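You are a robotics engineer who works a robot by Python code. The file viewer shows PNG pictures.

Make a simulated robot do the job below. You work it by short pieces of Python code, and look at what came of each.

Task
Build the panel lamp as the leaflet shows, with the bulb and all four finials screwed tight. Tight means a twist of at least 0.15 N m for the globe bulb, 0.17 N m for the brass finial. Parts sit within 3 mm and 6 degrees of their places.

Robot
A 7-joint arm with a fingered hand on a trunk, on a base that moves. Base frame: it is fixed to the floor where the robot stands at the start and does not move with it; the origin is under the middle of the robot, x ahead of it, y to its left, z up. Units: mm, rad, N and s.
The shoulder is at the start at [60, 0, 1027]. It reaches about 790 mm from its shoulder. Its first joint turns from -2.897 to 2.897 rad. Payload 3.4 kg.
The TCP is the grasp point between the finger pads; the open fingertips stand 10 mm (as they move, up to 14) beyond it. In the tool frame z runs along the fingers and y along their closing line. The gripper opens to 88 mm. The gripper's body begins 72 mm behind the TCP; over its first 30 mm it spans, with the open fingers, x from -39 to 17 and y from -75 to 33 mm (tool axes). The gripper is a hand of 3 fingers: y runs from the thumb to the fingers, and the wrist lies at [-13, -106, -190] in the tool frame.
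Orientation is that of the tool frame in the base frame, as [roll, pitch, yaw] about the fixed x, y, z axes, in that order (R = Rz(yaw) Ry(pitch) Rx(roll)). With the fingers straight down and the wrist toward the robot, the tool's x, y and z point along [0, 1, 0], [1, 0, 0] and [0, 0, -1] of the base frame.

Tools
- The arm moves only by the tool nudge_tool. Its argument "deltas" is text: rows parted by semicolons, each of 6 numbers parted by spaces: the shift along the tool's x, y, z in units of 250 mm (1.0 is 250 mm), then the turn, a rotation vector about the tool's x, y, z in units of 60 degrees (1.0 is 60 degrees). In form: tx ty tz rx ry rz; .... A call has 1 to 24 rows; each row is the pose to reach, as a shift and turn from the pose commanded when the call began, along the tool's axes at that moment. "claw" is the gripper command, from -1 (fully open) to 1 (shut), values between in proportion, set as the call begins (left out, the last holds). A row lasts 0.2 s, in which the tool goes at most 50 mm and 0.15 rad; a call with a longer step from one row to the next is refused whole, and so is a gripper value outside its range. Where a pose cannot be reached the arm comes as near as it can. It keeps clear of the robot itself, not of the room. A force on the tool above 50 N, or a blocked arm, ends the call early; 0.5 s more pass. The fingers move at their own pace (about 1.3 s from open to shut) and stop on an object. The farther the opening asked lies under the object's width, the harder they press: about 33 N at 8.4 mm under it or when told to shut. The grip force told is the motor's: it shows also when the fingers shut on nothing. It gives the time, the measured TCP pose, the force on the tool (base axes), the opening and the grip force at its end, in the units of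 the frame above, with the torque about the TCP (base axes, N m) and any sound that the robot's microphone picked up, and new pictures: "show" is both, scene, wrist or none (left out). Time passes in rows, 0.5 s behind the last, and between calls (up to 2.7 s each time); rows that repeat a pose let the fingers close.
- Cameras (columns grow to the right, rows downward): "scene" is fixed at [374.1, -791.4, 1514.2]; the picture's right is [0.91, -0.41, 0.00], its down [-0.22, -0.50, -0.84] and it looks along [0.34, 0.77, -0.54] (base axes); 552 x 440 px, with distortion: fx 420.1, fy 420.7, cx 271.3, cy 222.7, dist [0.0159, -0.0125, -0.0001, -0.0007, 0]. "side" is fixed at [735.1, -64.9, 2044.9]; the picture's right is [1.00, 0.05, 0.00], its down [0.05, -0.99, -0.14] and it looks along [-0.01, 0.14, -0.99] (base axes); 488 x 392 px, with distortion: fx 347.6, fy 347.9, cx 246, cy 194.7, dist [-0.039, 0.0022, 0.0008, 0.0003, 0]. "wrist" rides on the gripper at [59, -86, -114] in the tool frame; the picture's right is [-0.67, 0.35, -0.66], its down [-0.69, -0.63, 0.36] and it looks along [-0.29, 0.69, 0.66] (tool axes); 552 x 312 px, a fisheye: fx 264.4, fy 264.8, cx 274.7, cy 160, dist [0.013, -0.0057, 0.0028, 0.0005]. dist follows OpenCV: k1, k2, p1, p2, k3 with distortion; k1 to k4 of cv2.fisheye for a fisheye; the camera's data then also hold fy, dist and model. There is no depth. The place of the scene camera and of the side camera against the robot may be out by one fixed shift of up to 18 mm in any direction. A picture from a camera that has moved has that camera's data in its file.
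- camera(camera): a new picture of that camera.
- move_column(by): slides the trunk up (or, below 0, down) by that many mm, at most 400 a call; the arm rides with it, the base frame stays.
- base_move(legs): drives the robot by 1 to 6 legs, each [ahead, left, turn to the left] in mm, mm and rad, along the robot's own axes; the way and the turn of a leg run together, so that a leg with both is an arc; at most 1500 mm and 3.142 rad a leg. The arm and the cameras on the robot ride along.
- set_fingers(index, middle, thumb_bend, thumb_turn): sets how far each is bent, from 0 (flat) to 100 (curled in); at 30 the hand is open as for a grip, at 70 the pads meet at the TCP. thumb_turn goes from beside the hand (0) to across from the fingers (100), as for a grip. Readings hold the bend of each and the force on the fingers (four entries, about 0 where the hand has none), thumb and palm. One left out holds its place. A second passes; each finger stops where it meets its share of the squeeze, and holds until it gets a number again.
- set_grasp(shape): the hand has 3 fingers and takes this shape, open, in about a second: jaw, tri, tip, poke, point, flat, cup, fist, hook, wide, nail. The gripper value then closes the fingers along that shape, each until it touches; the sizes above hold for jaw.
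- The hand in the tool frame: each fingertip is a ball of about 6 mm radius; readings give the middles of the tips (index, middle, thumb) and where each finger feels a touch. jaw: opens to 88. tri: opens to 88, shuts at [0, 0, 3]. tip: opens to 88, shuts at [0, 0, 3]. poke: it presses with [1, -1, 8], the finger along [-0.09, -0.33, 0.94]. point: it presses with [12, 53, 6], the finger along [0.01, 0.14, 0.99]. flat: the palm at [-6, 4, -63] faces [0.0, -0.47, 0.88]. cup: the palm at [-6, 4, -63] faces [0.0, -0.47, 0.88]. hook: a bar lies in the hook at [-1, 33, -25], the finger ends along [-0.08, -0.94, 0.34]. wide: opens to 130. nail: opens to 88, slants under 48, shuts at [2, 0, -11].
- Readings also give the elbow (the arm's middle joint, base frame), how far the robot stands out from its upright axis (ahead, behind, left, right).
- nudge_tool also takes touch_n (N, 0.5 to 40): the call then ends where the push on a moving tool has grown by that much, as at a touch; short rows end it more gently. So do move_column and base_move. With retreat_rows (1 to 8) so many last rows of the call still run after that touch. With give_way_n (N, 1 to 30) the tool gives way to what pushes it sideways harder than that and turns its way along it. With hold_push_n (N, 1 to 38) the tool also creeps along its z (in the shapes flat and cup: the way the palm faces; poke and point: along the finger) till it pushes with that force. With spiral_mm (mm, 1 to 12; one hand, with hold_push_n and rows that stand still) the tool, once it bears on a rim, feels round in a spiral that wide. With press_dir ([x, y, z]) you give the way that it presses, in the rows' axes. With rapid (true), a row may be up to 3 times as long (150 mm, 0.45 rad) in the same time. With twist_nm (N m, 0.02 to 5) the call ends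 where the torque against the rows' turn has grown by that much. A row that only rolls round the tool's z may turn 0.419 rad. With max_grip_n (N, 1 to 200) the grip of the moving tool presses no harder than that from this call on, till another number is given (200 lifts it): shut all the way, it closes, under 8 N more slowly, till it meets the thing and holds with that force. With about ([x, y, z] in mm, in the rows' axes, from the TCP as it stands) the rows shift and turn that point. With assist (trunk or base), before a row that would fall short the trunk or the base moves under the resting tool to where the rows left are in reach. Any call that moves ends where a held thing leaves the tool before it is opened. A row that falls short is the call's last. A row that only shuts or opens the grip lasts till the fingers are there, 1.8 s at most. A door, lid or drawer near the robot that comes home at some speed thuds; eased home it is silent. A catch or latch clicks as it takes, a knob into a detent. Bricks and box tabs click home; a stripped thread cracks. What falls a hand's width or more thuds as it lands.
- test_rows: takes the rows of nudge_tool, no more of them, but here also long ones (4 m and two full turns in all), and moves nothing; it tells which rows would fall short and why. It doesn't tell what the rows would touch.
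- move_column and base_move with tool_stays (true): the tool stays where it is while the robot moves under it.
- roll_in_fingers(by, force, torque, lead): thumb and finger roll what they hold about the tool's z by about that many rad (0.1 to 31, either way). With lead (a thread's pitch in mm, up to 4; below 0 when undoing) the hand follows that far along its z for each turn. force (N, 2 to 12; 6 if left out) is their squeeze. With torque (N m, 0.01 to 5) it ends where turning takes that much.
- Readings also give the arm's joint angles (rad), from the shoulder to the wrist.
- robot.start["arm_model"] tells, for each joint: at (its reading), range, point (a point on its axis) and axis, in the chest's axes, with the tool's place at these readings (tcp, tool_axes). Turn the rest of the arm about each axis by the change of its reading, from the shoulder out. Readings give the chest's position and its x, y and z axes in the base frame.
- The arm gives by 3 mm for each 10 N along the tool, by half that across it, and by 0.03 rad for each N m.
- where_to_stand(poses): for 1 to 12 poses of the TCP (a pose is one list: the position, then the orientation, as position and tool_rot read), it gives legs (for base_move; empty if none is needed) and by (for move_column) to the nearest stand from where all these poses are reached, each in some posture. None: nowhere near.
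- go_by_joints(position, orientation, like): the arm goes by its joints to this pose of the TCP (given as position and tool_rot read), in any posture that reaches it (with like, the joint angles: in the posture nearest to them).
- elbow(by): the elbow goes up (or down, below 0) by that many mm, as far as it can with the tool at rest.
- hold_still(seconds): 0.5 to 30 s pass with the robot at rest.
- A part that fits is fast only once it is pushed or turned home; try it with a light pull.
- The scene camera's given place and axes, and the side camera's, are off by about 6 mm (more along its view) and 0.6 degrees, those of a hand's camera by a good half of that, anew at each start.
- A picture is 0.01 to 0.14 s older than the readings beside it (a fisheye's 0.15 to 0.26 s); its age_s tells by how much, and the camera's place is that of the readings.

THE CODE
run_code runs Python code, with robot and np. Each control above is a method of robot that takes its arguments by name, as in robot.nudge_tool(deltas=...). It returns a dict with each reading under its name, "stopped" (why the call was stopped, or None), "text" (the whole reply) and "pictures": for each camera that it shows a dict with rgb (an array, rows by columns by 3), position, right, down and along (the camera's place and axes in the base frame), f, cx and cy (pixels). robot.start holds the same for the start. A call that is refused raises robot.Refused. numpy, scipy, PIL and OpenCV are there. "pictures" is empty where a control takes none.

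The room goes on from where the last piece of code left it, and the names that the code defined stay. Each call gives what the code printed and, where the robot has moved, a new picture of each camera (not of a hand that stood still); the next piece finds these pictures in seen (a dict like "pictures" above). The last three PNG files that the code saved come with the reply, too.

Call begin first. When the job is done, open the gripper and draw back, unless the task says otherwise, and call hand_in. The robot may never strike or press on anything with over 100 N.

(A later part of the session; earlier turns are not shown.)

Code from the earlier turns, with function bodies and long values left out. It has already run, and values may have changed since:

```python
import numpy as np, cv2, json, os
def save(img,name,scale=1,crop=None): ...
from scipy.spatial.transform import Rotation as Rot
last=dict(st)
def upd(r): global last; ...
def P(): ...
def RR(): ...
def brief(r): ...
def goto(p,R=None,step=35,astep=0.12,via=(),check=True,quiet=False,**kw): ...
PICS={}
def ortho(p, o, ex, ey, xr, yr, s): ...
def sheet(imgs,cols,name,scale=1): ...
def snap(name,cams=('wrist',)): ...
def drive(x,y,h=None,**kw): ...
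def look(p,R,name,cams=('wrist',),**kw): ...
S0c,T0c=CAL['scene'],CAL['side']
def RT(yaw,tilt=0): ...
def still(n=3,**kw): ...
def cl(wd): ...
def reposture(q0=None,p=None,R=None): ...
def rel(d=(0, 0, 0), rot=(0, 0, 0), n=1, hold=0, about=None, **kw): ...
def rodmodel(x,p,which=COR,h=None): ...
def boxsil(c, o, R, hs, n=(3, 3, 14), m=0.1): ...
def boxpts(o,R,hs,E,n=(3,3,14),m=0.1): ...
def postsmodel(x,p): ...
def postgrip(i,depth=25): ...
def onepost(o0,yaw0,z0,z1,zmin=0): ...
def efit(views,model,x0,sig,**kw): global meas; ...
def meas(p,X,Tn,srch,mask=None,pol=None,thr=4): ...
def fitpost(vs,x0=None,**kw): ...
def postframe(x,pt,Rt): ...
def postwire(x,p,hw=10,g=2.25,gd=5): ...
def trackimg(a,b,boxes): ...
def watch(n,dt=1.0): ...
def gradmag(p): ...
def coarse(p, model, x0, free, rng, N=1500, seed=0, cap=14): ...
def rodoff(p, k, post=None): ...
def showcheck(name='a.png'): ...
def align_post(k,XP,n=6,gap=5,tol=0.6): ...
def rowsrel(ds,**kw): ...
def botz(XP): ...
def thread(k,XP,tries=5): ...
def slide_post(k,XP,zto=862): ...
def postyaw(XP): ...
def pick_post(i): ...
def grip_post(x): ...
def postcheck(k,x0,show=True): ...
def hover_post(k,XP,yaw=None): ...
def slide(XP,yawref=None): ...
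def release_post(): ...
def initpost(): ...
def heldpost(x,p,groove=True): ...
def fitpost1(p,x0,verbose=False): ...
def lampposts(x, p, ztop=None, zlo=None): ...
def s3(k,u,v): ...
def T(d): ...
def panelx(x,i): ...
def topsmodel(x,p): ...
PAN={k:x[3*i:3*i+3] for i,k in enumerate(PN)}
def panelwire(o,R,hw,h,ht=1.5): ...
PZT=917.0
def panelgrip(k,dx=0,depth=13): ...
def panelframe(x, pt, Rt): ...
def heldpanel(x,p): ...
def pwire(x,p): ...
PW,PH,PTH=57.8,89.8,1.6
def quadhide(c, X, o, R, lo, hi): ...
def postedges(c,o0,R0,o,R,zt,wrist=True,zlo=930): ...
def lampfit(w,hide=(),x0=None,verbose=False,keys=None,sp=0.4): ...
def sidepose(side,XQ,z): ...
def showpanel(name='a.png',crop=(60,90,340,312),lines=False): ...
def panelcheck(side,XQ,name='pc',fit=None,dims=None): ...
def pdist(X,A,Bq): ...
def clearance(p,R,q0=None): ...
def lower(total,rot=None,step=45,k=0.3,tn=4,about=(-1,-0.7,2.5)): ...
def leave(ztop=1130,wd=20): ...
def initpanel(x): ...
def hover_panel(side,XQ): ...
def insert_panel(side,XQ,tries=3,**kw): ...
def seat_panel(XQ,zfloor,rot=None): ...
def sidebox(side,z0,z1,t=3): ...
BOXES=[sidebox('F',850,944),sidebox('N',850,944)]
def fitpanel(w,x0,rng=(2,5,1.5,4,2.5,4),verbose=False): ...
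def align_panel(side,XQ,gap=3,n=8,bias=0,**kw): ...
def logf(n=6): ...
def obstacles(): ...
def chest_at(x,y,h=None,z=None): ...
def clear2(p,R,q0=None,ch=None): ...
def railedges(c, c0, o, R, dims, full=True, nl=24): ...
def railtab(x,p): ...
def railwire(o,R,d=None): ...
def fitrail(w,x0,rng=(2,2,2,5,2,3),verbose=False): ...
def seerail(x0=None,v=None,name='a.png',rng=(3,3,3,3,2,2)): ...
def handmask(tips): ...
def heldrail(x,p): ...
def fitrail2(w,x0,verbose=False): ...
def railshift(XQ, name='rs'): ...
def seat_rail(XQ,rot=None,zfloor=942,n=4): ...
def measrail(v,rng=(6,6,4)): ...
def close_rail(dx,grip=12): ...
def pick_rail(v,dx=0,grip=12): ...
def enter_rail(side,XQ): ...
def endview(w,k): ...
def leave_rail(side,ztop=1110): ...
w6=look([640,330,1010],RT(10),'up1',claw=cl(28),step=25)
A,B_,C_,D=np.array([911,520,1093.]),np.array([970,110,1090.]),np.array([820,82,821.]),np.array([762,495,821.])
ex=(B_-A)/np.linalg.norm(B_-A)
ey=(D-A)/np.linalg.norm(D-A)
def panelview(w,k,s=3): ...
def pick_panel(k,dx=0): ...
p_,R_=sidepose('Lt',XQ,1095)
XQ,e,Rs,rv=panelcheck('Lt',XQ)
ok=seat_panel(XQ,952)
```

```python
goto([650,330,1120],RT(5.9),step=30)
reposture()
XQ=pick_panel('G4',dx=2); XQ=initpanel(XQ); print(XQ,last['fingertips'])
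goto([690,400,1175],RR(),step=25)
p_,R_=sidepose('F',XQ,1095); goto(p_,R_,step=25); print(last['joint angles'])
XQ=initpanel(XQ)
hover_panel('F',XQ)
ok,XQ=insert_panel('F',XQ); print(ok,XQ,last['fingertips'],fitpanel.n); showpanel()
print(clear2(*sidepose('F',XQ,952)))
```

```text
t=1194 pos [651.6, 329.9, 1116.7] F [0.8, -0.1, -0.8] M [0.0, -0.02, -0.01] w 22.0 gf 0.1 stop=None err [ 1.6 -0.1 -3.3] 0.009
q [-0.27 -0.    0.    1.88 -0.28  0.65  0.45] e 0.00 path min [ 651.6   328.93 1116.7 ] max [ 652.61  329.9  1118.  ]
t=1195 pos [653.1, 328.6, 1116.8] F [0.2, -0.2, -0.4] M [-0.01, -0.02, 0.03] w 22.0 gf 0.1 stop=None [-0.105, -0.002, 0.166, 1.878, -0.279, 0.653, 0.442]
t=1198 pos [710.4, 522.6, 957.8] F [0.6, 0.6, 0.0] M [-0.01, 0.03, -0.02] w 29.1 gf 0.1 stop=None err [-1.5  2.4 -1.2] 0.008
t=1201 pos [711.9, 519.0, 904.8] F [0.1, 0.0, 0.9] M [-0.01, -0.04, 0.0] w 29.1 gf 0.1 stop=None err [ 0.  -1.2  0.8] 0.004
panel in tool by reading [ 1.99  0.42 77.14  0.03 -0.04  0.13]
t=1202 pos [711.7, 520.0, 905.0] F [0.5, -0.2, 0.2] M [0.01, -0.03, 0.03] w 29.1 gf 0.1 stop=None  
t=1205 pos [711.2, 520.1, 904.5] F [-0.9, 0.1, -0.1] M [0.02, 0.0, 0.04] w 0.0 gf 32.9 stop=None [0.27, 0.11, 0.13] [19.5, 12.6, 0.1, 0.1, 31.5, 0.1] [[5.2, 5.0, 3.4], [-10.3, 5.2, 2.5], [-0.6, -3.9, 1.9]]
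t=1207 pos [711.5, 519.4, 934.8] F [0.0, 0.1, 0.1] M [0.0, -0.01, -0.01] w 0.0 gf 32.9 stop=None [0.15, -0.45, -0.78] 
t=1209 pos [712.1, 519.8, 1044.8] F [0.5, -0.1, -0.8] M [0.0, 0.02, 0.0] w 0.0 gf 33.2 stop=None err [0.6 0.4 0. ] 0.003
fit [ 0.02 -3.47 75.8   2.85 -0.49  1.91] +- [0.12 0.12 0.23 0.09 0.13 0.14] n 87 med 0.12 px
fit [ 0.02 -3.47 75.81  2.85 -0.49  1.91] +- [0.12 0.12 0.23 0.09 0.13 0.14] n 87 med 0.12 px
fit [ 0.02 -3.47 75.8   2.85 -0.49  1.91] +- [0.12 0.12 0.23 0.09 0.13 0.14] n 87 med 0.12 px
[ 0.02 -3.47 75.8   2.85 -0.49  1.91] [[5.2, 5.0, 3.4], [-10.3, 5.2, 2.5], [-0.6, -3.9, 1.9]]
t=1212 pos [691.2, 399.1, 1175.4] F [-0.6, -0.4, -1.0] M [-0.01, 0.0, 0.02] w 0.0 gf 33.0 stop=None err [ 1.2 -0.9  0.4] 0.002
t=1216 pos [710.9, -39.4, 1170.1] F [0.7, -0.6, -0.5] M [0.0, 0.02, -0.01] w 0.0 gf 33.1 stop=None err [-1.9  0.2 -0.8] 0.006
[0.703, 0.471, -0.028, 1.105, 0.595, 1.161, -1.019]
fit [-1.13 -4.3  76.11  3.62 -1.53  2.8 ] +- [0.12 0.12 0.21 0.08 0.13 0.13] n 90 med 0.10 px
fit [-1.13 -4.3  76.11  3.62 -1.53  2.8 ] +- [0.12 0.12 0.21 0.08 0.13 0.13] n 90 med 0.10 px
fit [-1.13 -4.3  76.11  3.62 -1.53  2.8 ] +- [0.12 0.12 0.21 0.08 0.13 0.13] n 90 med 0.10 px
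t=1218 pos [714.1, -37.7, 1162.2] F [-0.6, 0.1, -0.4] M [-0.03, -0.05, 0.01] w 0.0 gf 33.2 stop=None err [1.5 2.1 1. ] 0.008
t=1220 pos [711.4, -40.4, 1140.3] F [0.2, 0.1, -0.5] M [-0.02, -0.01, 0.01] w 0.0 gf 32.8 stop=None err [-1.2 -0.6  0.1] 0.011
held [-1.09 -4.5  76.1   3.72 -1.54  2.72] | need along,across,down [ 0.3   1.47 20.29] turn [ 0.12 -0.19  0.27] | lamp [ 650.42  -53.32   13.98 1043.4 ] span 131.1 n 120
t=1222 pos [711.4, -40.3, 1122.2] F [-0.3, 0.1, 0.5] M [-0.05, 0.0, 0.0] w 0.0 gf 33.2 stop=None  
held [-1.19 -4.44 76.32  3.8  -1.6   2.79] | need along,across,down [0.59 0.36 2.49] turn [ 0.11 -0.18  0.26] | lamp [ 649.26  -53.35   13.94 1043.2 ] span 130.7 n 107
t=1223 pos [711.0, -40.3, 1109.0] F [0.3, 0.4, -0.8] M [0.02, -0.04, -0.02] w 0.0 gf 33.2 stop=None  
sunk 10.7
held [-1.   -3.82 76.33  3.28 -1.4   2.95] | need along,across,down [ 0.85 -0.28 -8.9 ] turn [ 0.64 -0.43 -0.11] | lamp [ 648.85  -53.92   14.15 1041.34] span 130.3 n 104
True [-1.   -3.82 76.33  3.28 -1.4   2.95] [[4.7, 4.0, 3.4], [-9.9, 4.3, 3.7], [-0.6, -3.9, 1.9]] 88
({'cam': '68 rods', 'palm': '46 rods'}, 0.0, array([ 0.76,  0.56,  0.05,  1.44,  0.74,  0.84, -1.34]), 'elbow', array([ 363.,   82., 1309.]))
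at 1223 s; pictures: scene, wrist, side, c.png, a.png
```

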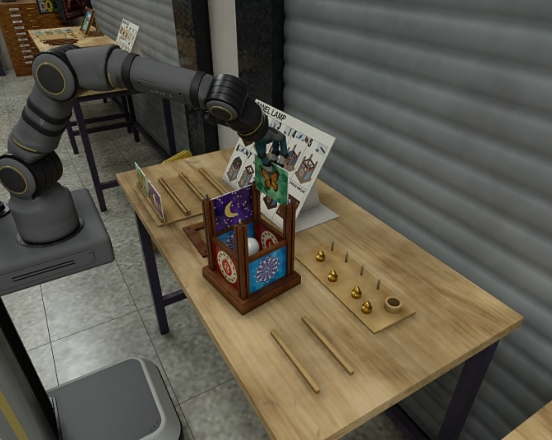

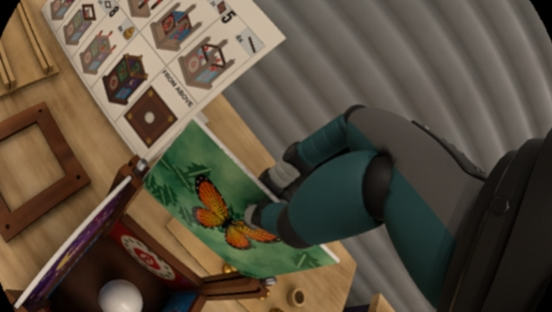

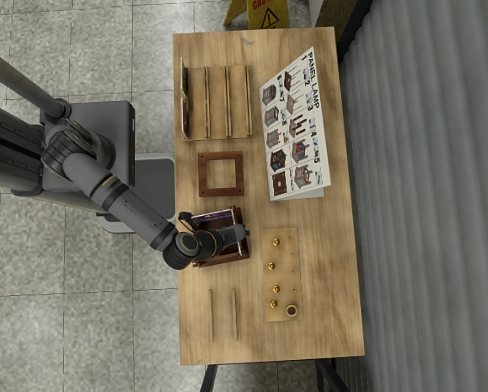

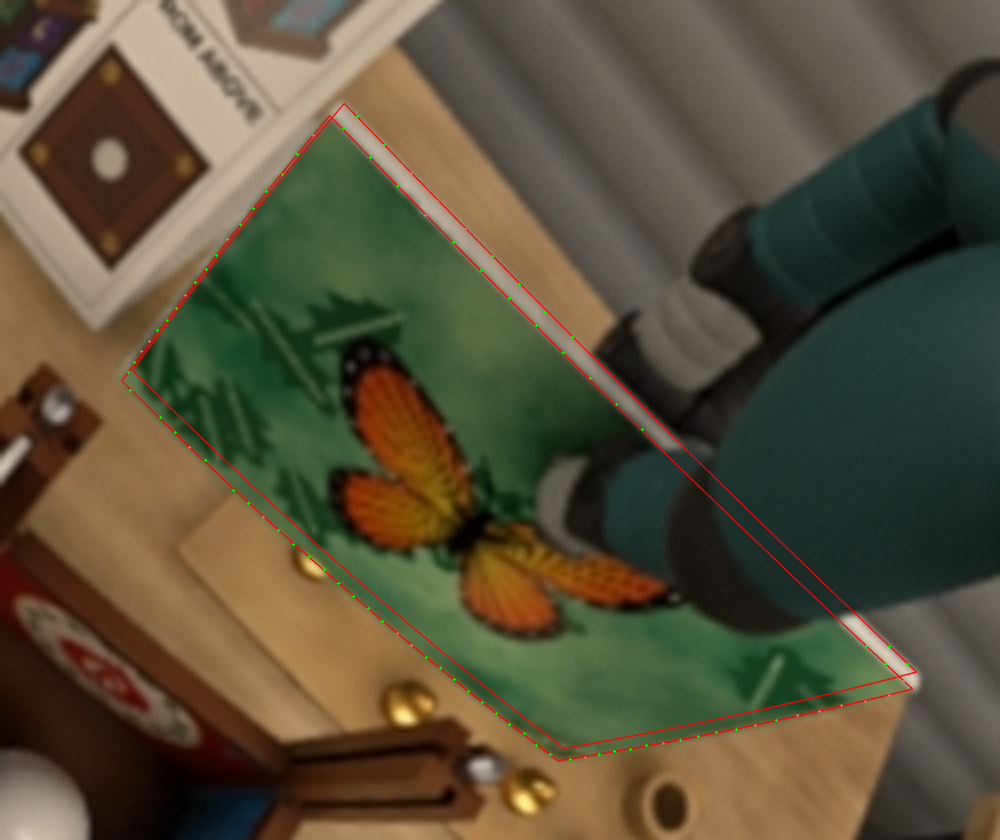

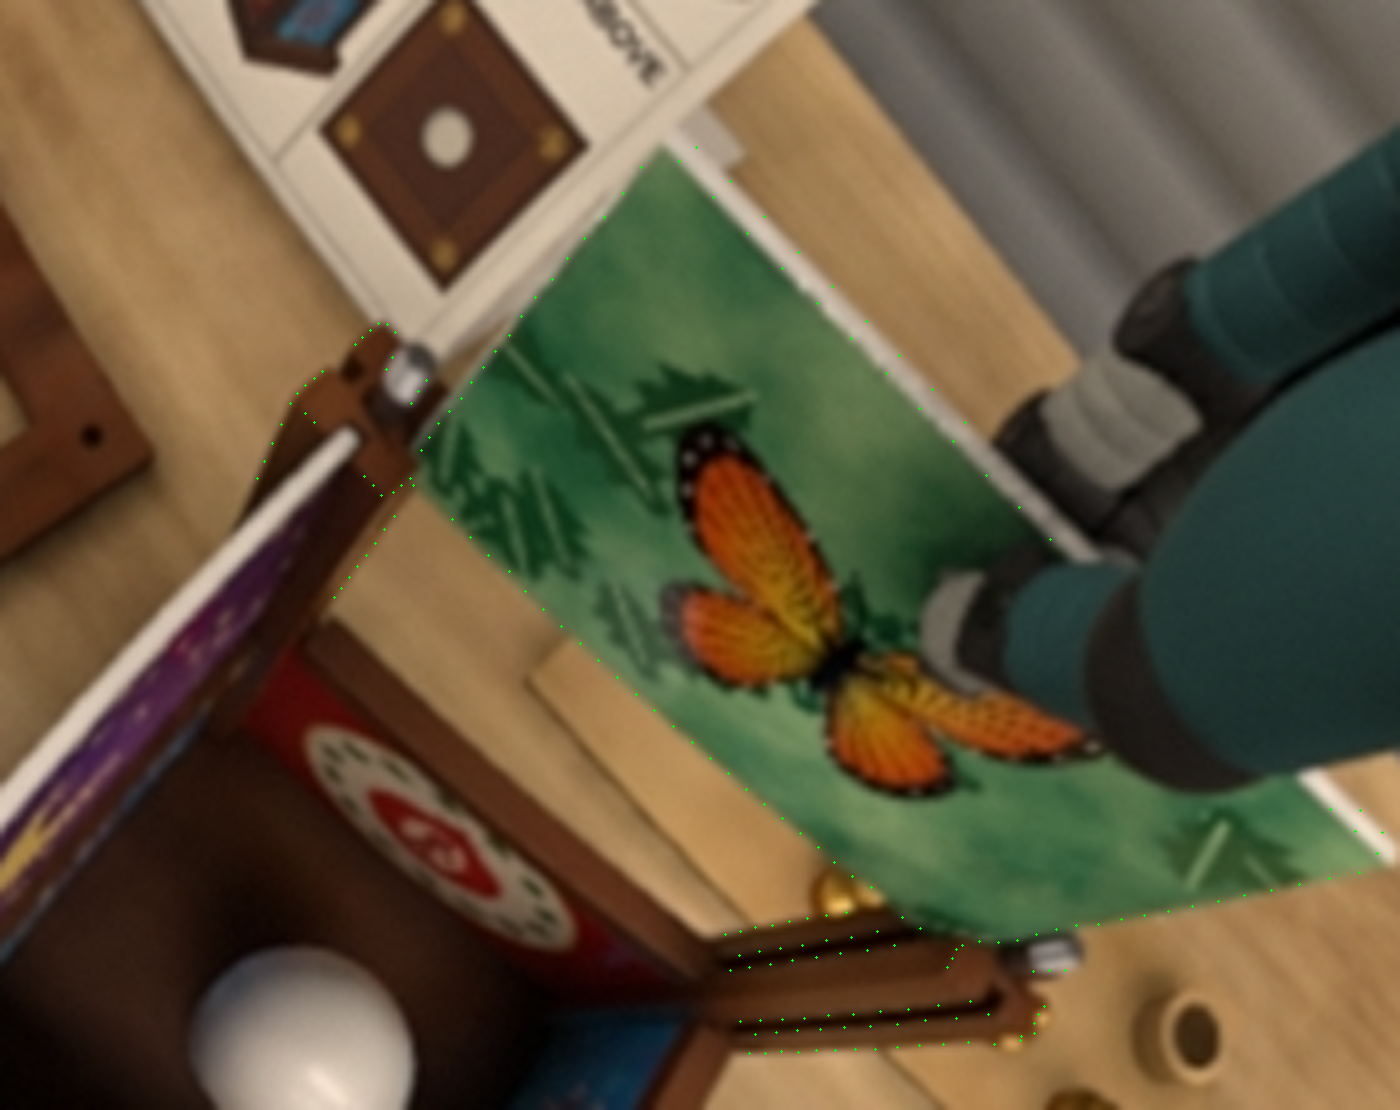

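```python
ok=seat_panel(XQ,952); print(ok)
assert ok
save(snap('seatU')['rgb'],'b.png',4,(60,80,380,312)); leave(1120); BOXES[0]=sidebox('F',852,1043,5)
goto([600,330,1120],RT(5.9),step=30)
reposture()
XQ=pick_panel('G1',dx=2); XQ=initpanel(XQ); print(XQ,last['fingertips'])
goto([560,400,1175],RR(),step=25)
p_,R_=sidepose('N',XQ,1095); goto(p_,R_,step=25); print(last['joint angles'])
XQ=initpanel(XQ)
hover_panel('N',XQ)
ok,XQ=insert_panel('N',XQ); print(ok,XQ,last['fingertips'],fitpanel.n); showpanel()
print(clear2(*sidepose('N',XQ,952)))
```

```text
t=1225 pos [713.4, -41.6, 1075.9] F [0.5, 1.2, -0.5] M [-0.03, -0.04, 0.02] w 0.0 gf 33.2 stop=None [0.59, 0.04, -0.4] 
t=1228 pos [712.8, -40.8, 1041.0] F [0.0, 0.4, -0.4] M [0.02, 0.0, -0.01] w 0.0 gf 32.9 stop=None [-0.05, 0.49, -0.53] 
t=1230 pos [712.3, -40.1, 1029.8] F [-0.2, 0.5, 1.2] M [0.02, -0.02, -0.03] w 0.0 gf 33.2 stop=stopped in row 6: the force on the tool changed by as much as was asked; the commanded pose now lies on the row's line, as far along as the tool got  ["stopped in row 6: the force on the tool changed by as much as was asked; the commanded pose now lies on the row's line, as far along as the tool got"]
TCP z 1029.8 expected 1028.3305859761967
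True
t=1236 pos [712.0, -41.2, 1120.0] F [0.1, -0.6, -0.1] M [0.01, 0.0, 0.0] w 21.3 gf 0.1 stop=None err [-0.4  0.2  0. ] 0.000
t=1240 pos [600.6, 331.5, 1119.9] F [-1.0, -0.3, 0.4] M [0.02, -0.01, 0.02] w 21.3 gf 0.0 stop=None err [ 0.6  1.5 -0.1] 0.006
q [-0.23 -0.18  0.09  2.05 -0.28  0.68  0.49] e 0.00 path min [ 600.46  331.5  1119.9 ] max [ 602.21  332.23 1123.46]
t=1241 pos [600.4, 332.1, 1119.6] F [0.5, 0.2, 0.4] M [-0.01, 0.01, 0.0] w 21.3 gf 0.0 stop=None [-0.188, -0.178, 0.129, 2.042, -0.269, 0.679, 0.48]
t=1244 pos [488.1, 494.8, 960.4] F [-0.9, -0.5, -0.8] M [0.0, 0.0, 0.01] w 28.7 gf 0.1 stop=None err [ 0.4 -0.9  1.4] 0.005
t=1247 pos [488.1, 497.2, 902.0] F [0.9, 0.2, 0.6] M [0.01, -0.01, -0.02] w 28.7 gf 0.0 stop=None err [ 0.4  1.5 -2. ] 0.008
panel in tool by reading [-0.08 -1.14 75.62  0.42 -0.05  0.02]
t=1248 pos [487.4, 494.7, 903.5] F [0.0, -0.4, 0.8] M [-0.04, 0.01, -0.01] w 28.7 gf 0.0 stop=None  
t=1252 pos [487.6, 494.7, 903.4] F [0.7, 0.6, 0.5] M [-0.03, -0.01, 0.03] w 0.0 gf 32.8 stop=None [0.55, 0.07, 0.22] [20.1, 11.9, 0.0, 0.0, 31.1, 0.0] [[4.7, 3.8, 2.7], [-9.8, 4.0, 2.9], [0.3, -5.2, 1.8]]
t=1254 pos [486.4, 495.9, 933.9] F [-0.2, 0.5, -0.8] M [-0.01, 0.04, 0.03] w 0.0 gf 33.1 stop=None [-0.24, 0.25, -0.27] 
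t=1256 pos [485.9, 494.6, 1043.9] F [-0.2, 0.2, -1.6] M [0.02, -0.01, 0.01] w 0.0 gf 33.4 stop=None err [-0.5 -1.3  0. ] 0.003
fit [ 2.32 -7.35 74.19  5.68 -0.6   6.51] +- [0.11 0.11 0.23 0.1  0.13 0.15] n 87 med 0.12 px
fit [ 2.32 -7.35 74.19  5.68 -0.6   6.51] +- [0.11 0.11 0.23 0.1  0.13 0.15] n 87 med 0.12 px
fit [ 2.32 -7.35 74.19  5.68 -0.6   6.51] +- [0.11 0.11 0.23 0.1  0.13 0.15] n 87 med 0.12 px
[ 2.32 -7.35 74.19  5.68 -0.6   6.51] [[4.7, 3.8, 2.7], [-9.5, 2.9, 2.7], [1.2, -4.8, 1.9]]
t=1259 pos [562.7, 400.2, 1176.8] F [0.1, 0.2, -0.9] M [-0.01, 0.0, -0.02] w 0.0 gf 32.8 stop=None err [2.7 0.2 1.8] 0.000
t=1264 pos [587.0, -72.9, 1167.2] F [0.2, 0.0, 0.2] M [0.02, 0.0, -0.01] w 0.0 gf 32.7 stop=None err [-0.6 -0.5 -2.3] 0.006
[-1.155, -0.489, -1.812, 1.501, 0.166, 1.11, -1.084]
fit [ 2.34 -9.76 73.7   7.49 -0.32  5.02] +- [0.11 0.09 0.2  0.1  0.15 0.15] n 89 med 0.10 px
fit [ 2.34 -9.76 73.71  7.49 -0.32  5.02] +- [0.11 0.09 0.2  0.1  0.15 0.15] n 89 med 0.10 px
fit [ 2.34 -9.76 73.7   7.49 -0.32  5.02] +- [0.11 0.09 0.2  0.1  0.15 0.15] n 89 med 0.10 px
t=1265 pos [587.2, -71.1, 1158.4] F [0.1, 0.1, -0.8] M [0.03, -0.03, 0.0] w 0.0 gf 32.9 stop=None err [-0.3  1.  -0.9] 0.005
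t=1267 pos [587.5, -72.3, 1139.0] F [-0.4, -0.1, -1.2] M [-0.01, -0.01, -0.04] w 0.0 gf 32.9 stop=None err [ 0.  -0.2  0.7] 0.005
held [  2.31 -10.04  73.61   7.71  -0.33   4.79] | need along,across,down [-0.41  0.32 20.16] turn [-0.28 -0.3   0.52] | lamp [ 650.11  -55.1    13.67 1044.25] span 130.1 n 140
t=1268 pos [588.1, -72.9, 1121.7] F [0.7, 0.4, -0.5] M [0.0, -0.02, -0.02] w 0.0 gf 32.9 stop=None  
held [  2.24 -10.12  73.71   7.86  -0.46   4.84] | need along,across,down [-0.01  0.26  5.87] turn [-0.38 -0.07 -0.07] | lamp [ 650.05  -55.34   13.69 1041.21] span 130.0 n 136
t=1269 pos [588.0, -72.5, 1118.8] F [-0.5, -0.4, -0.5] M [0.02, 0.02, -0.03] w 0.0 gf 32.6 stop=None  
held [  2.51 -10.22  73.45   7.76  -0.23   4.64] | need along,across,down [ 0.1  -0.41  1.2 ] turn [-0.31 -0.33  0.15] | lamp [ 649.63  -54.25   13.67 1043.56] span 130.1 n 129
t=1271 pos [588.4, -74.1, 1107.4] F [-0.5, -0.3, -0.4] M [-0.01, 0.03, 0.02] w 0.0 gf 32.7 stop=None  
sunk 10.2
held [  3.49 -10.76  72.49   7.61  -0.45   4.78] | need along,across,down [-0.77  0.41 -9.54] turn [-0.14 -0.13 -0.06] | lamp [ 649.89  -55.26   13.68 1043.72] span 130.1 n 125
True [  3.49 -10.76  72.49   7.61  -0.45   4.78] [[4.7, 3.8, 2.7], [-9.2, 3.0, 3.2], [-0.3, -5.3, 2.7]] 83
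({'palm': '43 rods'}, 0.0, array([-1.16, -0.66, -1.92,  1.85,  0.14,  0.69, -1.28]), 'elbow', array([ 210.,   11., 1305.]))
at 1271 s; pictures: scene, wrist, side, b.png, c.png, a.png
```

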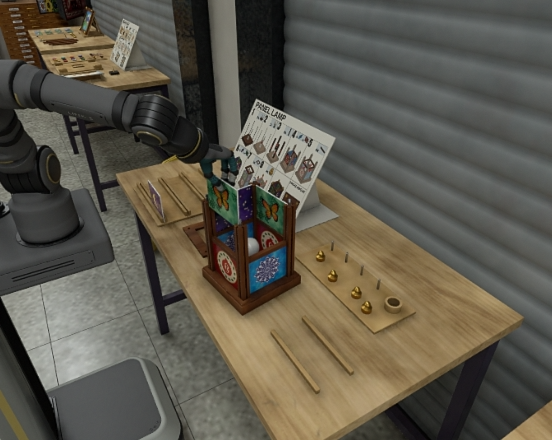

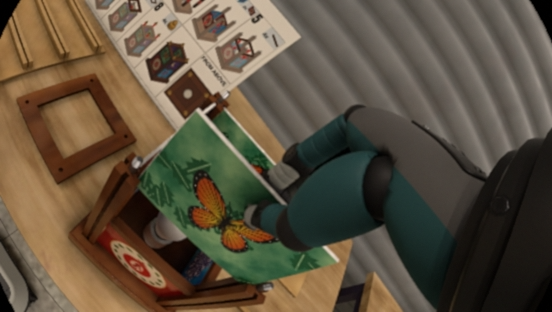

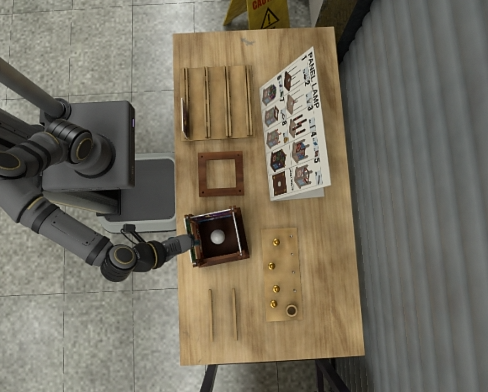

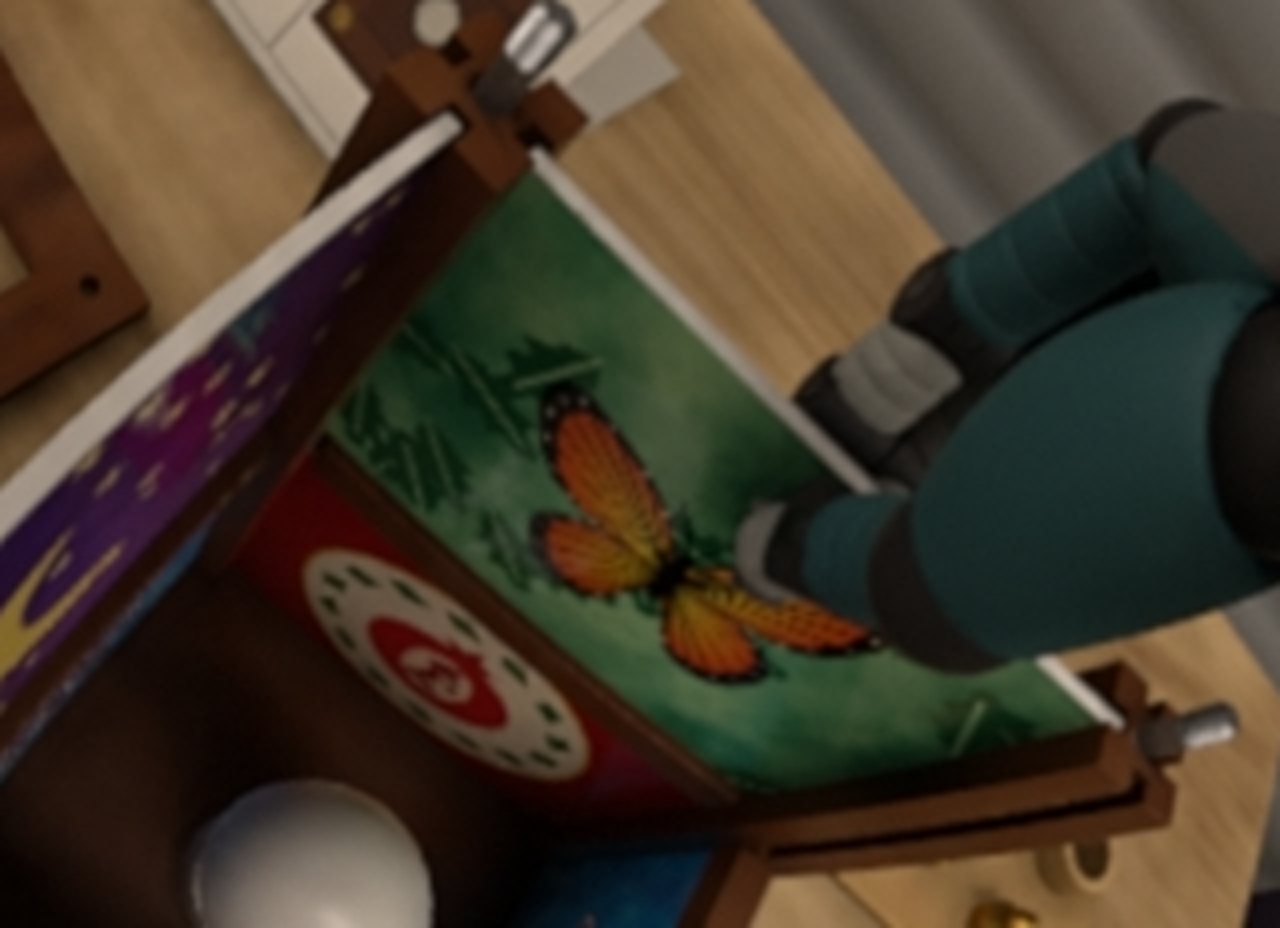

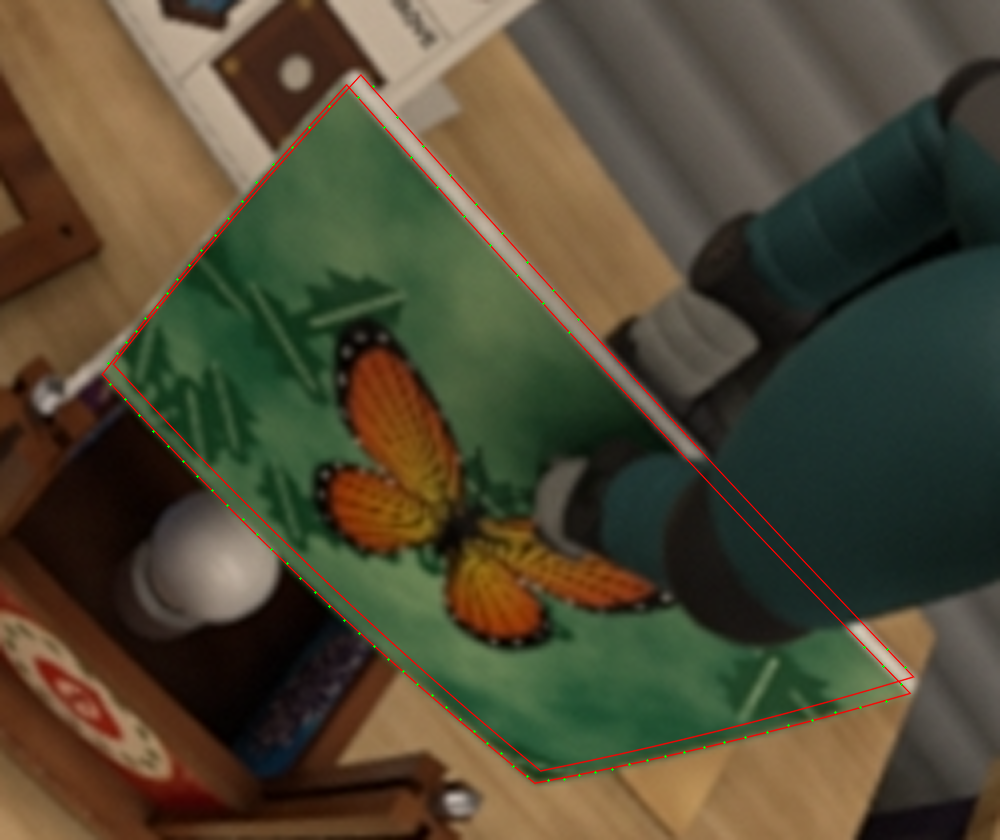

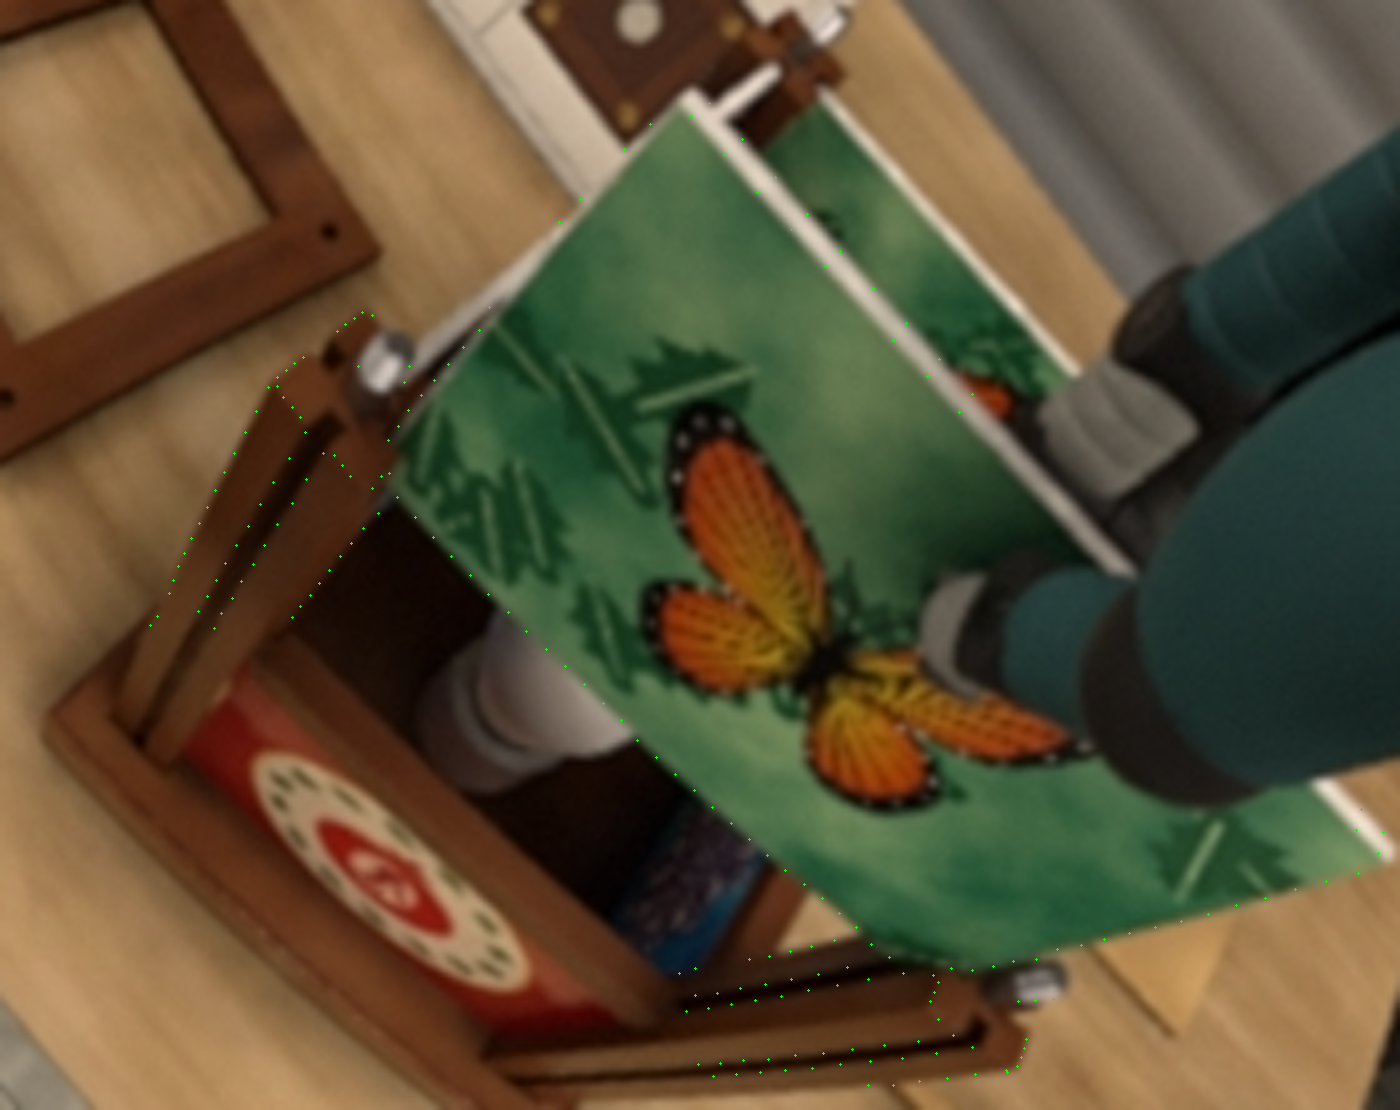

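```python
XQ[2]=73.8
ok=seat_panel(XQ,952); print(ok)
assert ok
save(snap('seatU')['rgb'],'b.png',4,(60,80,380,312)); leave(1120); BOXES[1]=sidebox('N',852,1043,5)
goto([590,200,1130],RT(5.9),step=30)
reposture([0,-0.2,0,2,0,0.7,0])
drive(120,150); upd(robot.hold_still(seconds=0.5))
XQ=pick_panel('P1',dx=2); XQ=initpanel(XQ); print(XQ,last['fingertips'],last['joint angles'])
```

```text
t=1273 pos [587.7, -71.7, 1073.8] F [-0.4, -0.7, -0.4] M [0.0, 0.01, -0.03] w 0.0 gf 32.7 stop=None [-0.23, 0.0, -0.3] 
t=1276 pos [588.5, -72.5, 1039.3] F [-0.5, -0.6, -1.3] M [0.0, -0.01, -0.01] w 0.0 gf 33.1 stop=None [0.12, -0.2, -0.42] 
t=1277 pos [588.0, -73.9, 1028.0] F [-0.3, 0.6, 1.3] M [0.0, -0.01, 0.0] w 0.0 gf 33.1 stop=stopped in row 6: the force on the tool changed by as much as was asked; the commanded pose now lies on the row's line, as far along as the tool got  ["stopped in row 6: the force on the tool changed by as much as was asked; the commanded pose now lies on the row's line, as far along as the tool got"]
TCP z 1028.0 expected 1025.8
True
t=1284 pos [587.5, -72.8, 1120.6] F [0.6, 0.5, 0.2] M [-0.01, 0.0, 0.0] w 19.8 gf 0.1 stop=None err [-0.4 -1.9  0.6] 0.000
t=1286 pos [589.8, 201.3, 1128.2] F [-0.3, -0.5, 0.2] M [-0.01, -0.02, 0.02] w 19.8 gf 0.1 stop=None err [-0.2  1.3 -1.8] 0.004
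q [-0.   -0.34 -0.1   2.16  0.05  0.67 -0.14] e 0.00 path min [ 589.8   199.06 1128.2 ] max [ 590.47  201.3  1128.81]
t=1288 pos [588.8, 202.3, 1128.1] F [-0.6, -1.2, 0.9] M [0.02, 0.02, 0.02] w 19.8 gf 0.1 stop=None [-0.033, -0.335, -0.129, 2.159, 0.033, 0.674, -0.127]
base [119.2, 153.5, 0.101] t=1289 pos [538.0, 171.6, 1129.0] F [-0.2, 0.3, -0.1] M [-0.01, 0.01, 0.01] w 19.8 gf 0.1 stop=None
t=1293 pos [503.3, 349.4, 957.1] F [-0.3, -0.1, -0.2] M [0.01, 0.03, 0.02] w 27.7 gf 0.0 stop=None err [ 0.6  1.1 -1.9] 0.003
t=1295 pos [502.9, 348.2, 904.6] F [-0.5, -0.6, 0.2] M [-0.02, 0.02, -0.01] w 27.7 gf 0.1 stop=None err [ 0.2 -0.1  0.6] 0.006
panel in tool by reading [-1.17 -0.18 76.13  0.13 -0.15 -0.1 ]
t=1296 pos [503.2, 347.8, 905.0] F [0.0, 0.4, 1.1] M [0.0, -0.01, 0.01] w 27.7 gf 0.1 stop=None  
t=1300 pos [503.4, 347.8, 905.1] F [1.0, -0.2, -0.2] M [0.04, -0.07, -0.05] w 0.0 gf 32.6 stop=None [0.27, 0.03, 0.13] [20.8, 10.5, 0.0, 0.0, 30.7, 0.0] [[4.6, 3.5, 2.8], [-9.5, 4.0, 3.0], [0.0, -4.9, 2.7]]
t=1302 pos [503.3, 347.9, 935.1] F [-0.3, 0.1, -0.9] M [0.01, 0.01, 0.03] w 0.0 gf 33.4 stop=None [-0.22, 0.05, -0.62] 
t=1304 pos [502.3, 346.2, 1045.5] F [-0.4, 0.2, -0.5] M [0.01, 0.02, -0.01] w 0.0 gf 32.8 stop=None err [-1.  -1.7  0.4] 0.006
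fit [-1.87 -6.93 76.89  4.67 -1.98 -1.67] +- [0.15 0.11 0.29 0.1  0.16 0.14] n 86 med 0.11 px
fit [-1.87 -6.93 76.89  4.67 -1.98 -1.67] +- [0.15 0.11 0.29 0.1  0.16 0.14] n 86 med 0.11 px
fit [-1.87 -6.93 76.9   4.67 -1.98 -1.67] +- [0.15 0.11 0.29 0.1  0.16 0.14] n 86 med 0.11 px
[-1.87 -6.93 76.89  4.67 -1.98 -1.67] [[4.6, 3.5, 2.8], [-9.5, 4.0, 3.0], [0.0, -4.9, 2.7]] [0.079, -0.187, 0.581, 2.272, -0.431, 0.494, 0.846]
at 1304 s; pictures: scene, wrist, side, b.png, c.png
```

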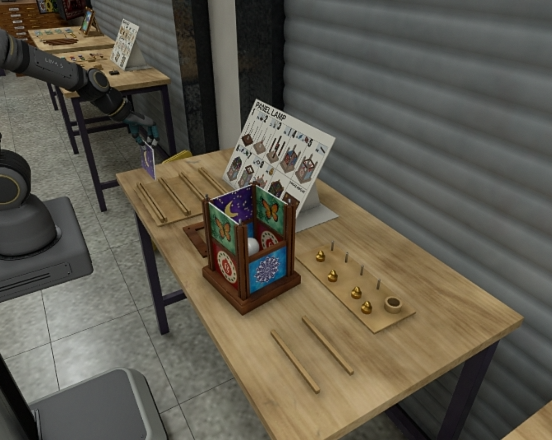

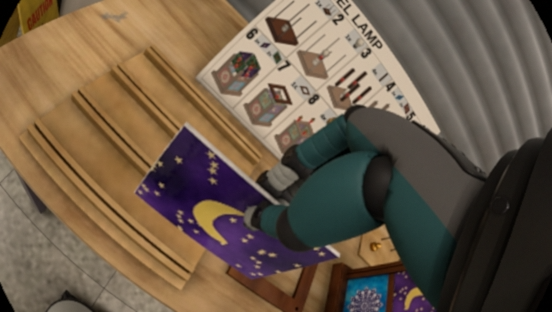

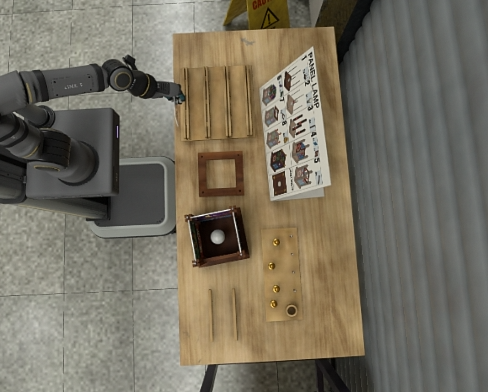

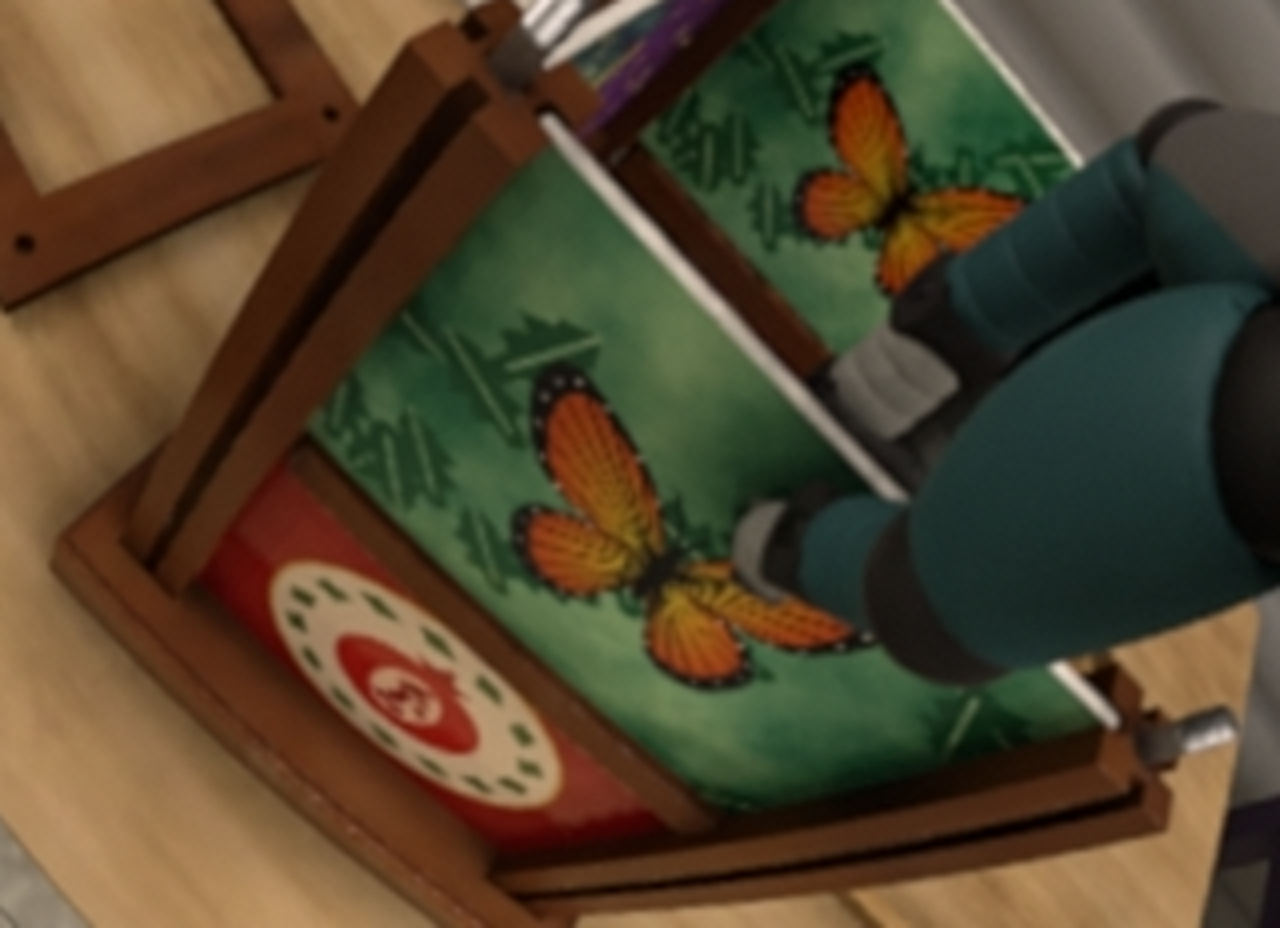

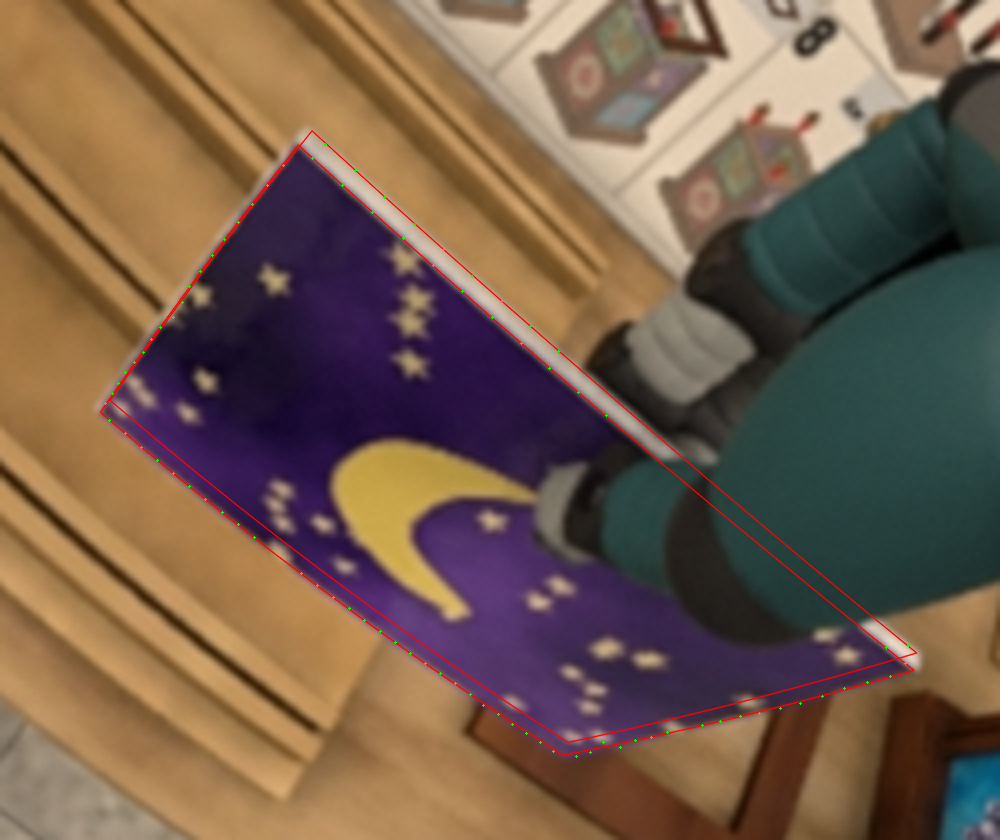

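```python
goto([520,320,1178],RR(),step=25)
goto([545,200,1178],RT(20),step=30)
reposture([0,-0.2,0,2,0,0.7,0])
drive(242,-160); upd(robot.hold_still(seconds=0.5))
p_,R_=sidepose('Rt',XQ,1095); goto(p_,R_,step=25); print(last['joint angles'])
XQ=initpanel(XQ)
hover_panel('Rt',XQ)
ok,XQ=insert_panel('Rt',XQ); print(ok,XQ,last['fingertips'],fitpanel.n); showpanel()
```

```text
t=1306 pos [518.7, 322.1, 1178.1] F [0.5, -0.3, -0.7] M [-0.01, 0.02, 0.0] w 0.0 gf 33.0 stop=None err [-1.3  2.1  0.1] 0.000
t=1307 pos [545.3, 197.0, 1178.6] F [0.4, -1.3, -0.2] M [0.02, 0.03, 0.0] w 0.0 gf 33.2 stop=None err [ 0.3 -3.   0.6] 0.006
q [-0.09 -0.3  -0.17  1.97  0.19  0.86 -0.42] e 0.01 path min [ 545.3   196.96 1178.6 ] max [ 547.64  197.   1180.01]
t=1308 pos [545.3, 197.1, 1178.6] F [-0.6, 0.4, 0.3] M [-0.01, 0.01, 0.01] w 0.0 gf 33.2 stop=None [-0.072, -0.29, -0.157, 1.957, 0.197, 0.862, -0.421]
base [244.5, -163.7, 0.104] t=1310 pos [669.3, -113.8, 1177.9] F [-0.2, 0.5, 0.5] M [-0.04, 0.01, 0.02] w 0.0 gf 33.1 stop=None
t=1314 pos [665.9, -117.7, 1173.2] F [0.5, -0.3, -1.0] M [0.04, -0.01, 0.0] w 0.0 gf 33.6 stop=None err [-0.1 -1.   1. ] 0.003
[-0.077, 0.293, -0.456, 1.395, 0.77, 1.838, -1.977]
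fit [ -0.68 -10.59  74.39   6.12  -3.12  -2.45] +- [0.19 0.13 0.33 0.12 0.16 0.18] n 88 med 0.19 px
fit [ -0.35 -10.67  74.32   6.07  -2.91  -2.48] +- [0.19 0.13 0.3  0.12 0.17 0.18] n 90 med 0.18 px
fit [ -0.35 -10.67  74.32   6.07  -2.91  -2.47] +- [0.19 0.13 0.3  0.12 0.17 0.18] n 90 med 0.18 px
t=1315 pos [669.0, -113.6, 1159.6] F [0.7, -0.1, -0.3] M [-0.02, 0.02, -0.01] w 0.0 gf 33.2 stop=None err [ 0.7  0.6 -0.4] 0.004
t=1316 pos [667.6, -114.1, 1139.1] F [0.1, 1.2, -0.2] M [0.01, 0.02, 0.01] w 0.0 gf 32.7 stop=None err [-0.7  0.1  0.1] 0.004
held [ -1.37 -10.35  75.39   6.51  -2.76  -2.51] | need along,across,down [-0.97 -0.25 19.1 ] turn [-0.32 -0.47  0.31] | lamp [ 650.1   -53.22   13.74 1044.12] span 130.2 n 154
t=1318 pos [669.6, -113.2, 1123.6] F [-0.3, -0.3, -0.4] M [0.0, 0.0, -0.01] w 0.0 gf 32.8 stop=None  
held [ -1.29 -10.38  75.44   6.55  -2.18  -2.94] | need along,across,down [0.03 0.86 4.08] turn [-0.23 -0.39  0.37] | lamp [ 650.8   -52.82   13.58 1042.98] span 131.6 n 141
t=1319 pos [667.9, -112.8, 1123.8] F [0.7, 0.0, -0.5] M [0.03, -0.04, -0.01] w 0.0 gf 33.4 stop=None  
held [  0.09 -10.61  75.47   6.69  -1.34  -2.85] | need along,across,down [-1.26  0.65  4.53] turn [-0.39 -1.2   0.3 ] | lamp [ 649.66  -52.82   13.67 1042.88] span 131.7 n 146
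t=1320 pos [666.1, -113.2, 1123.1] F [-0.7, -0.3, -0.3] M [-0.02, 0.0, -0.01] w 0.0 gf 33.0 stop=None  
held [  0.17 -10.6   75.49   6.68  -1.16  -2.94] | need along,across,down [-1.38 -1.2   0.75] turn [-0.38 -0.14 -0.25] | lamp [ 651.14  -53.61   13.81 1045.77] span 130.1 n 143
t=1320 pos [667.5, -114.3, 1125.0] F [0.2, 0.1, -0.9] M [0.02, 0.03, -0.01] w 0.0 gf 33.2 stop=None  
held [  0.2  -10.67  75.47   6.73  -1.17  -2.94] | need along,across,down [ 0.17 -0.69  3.16] turn [-0.57 -0.19 -0.04] | lamp [ 650.68  -54.4    13.66 1045.32] span 130.2 n 146
t=1321 pos [667.6, -114.3, 1124.8] F [0.1, 0.4, 0.4] M [0.01, 0.01, -0.03] w 0.0 gf 33.6 stop=None  
held [  0.2  -10.66  75.43   6.7   -1.17  -2.96] | need along,across,down [0.13 0.21 3.94] turn [-0.53 -0.2  -0.02] | lamp [ 650.55  -53.51   13.68 1044.4 ] span 130.3 n 143
t=1323 pos [668.3, -113.8, 1110.0] F [0.5, 0.1, 0.6] M [-0.02, 0.02, 0.02] w 0.0 gf 33.1 stop=None  
sunk 10.9
held [  0.29 -10.64  75.68   6.79  -1.12  -2.88] | need along,across,down [-0.11  0.37 -9.39] turn [-0.58 -0.33 -0.02] | lamp [ 650.19  -53.03   13.63 1043.44] span 130.9 n 132
True [  0.29 -10.64  75.68   6.79  -1.12  -2.88] [[4.6, 3.5, 2.8], [-9.5, 4.0, 3.0], [-0.1, -5.2, 2.6]] 80
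at 1323 s; pictures: scene, wrist, side, c.png, a.png
```

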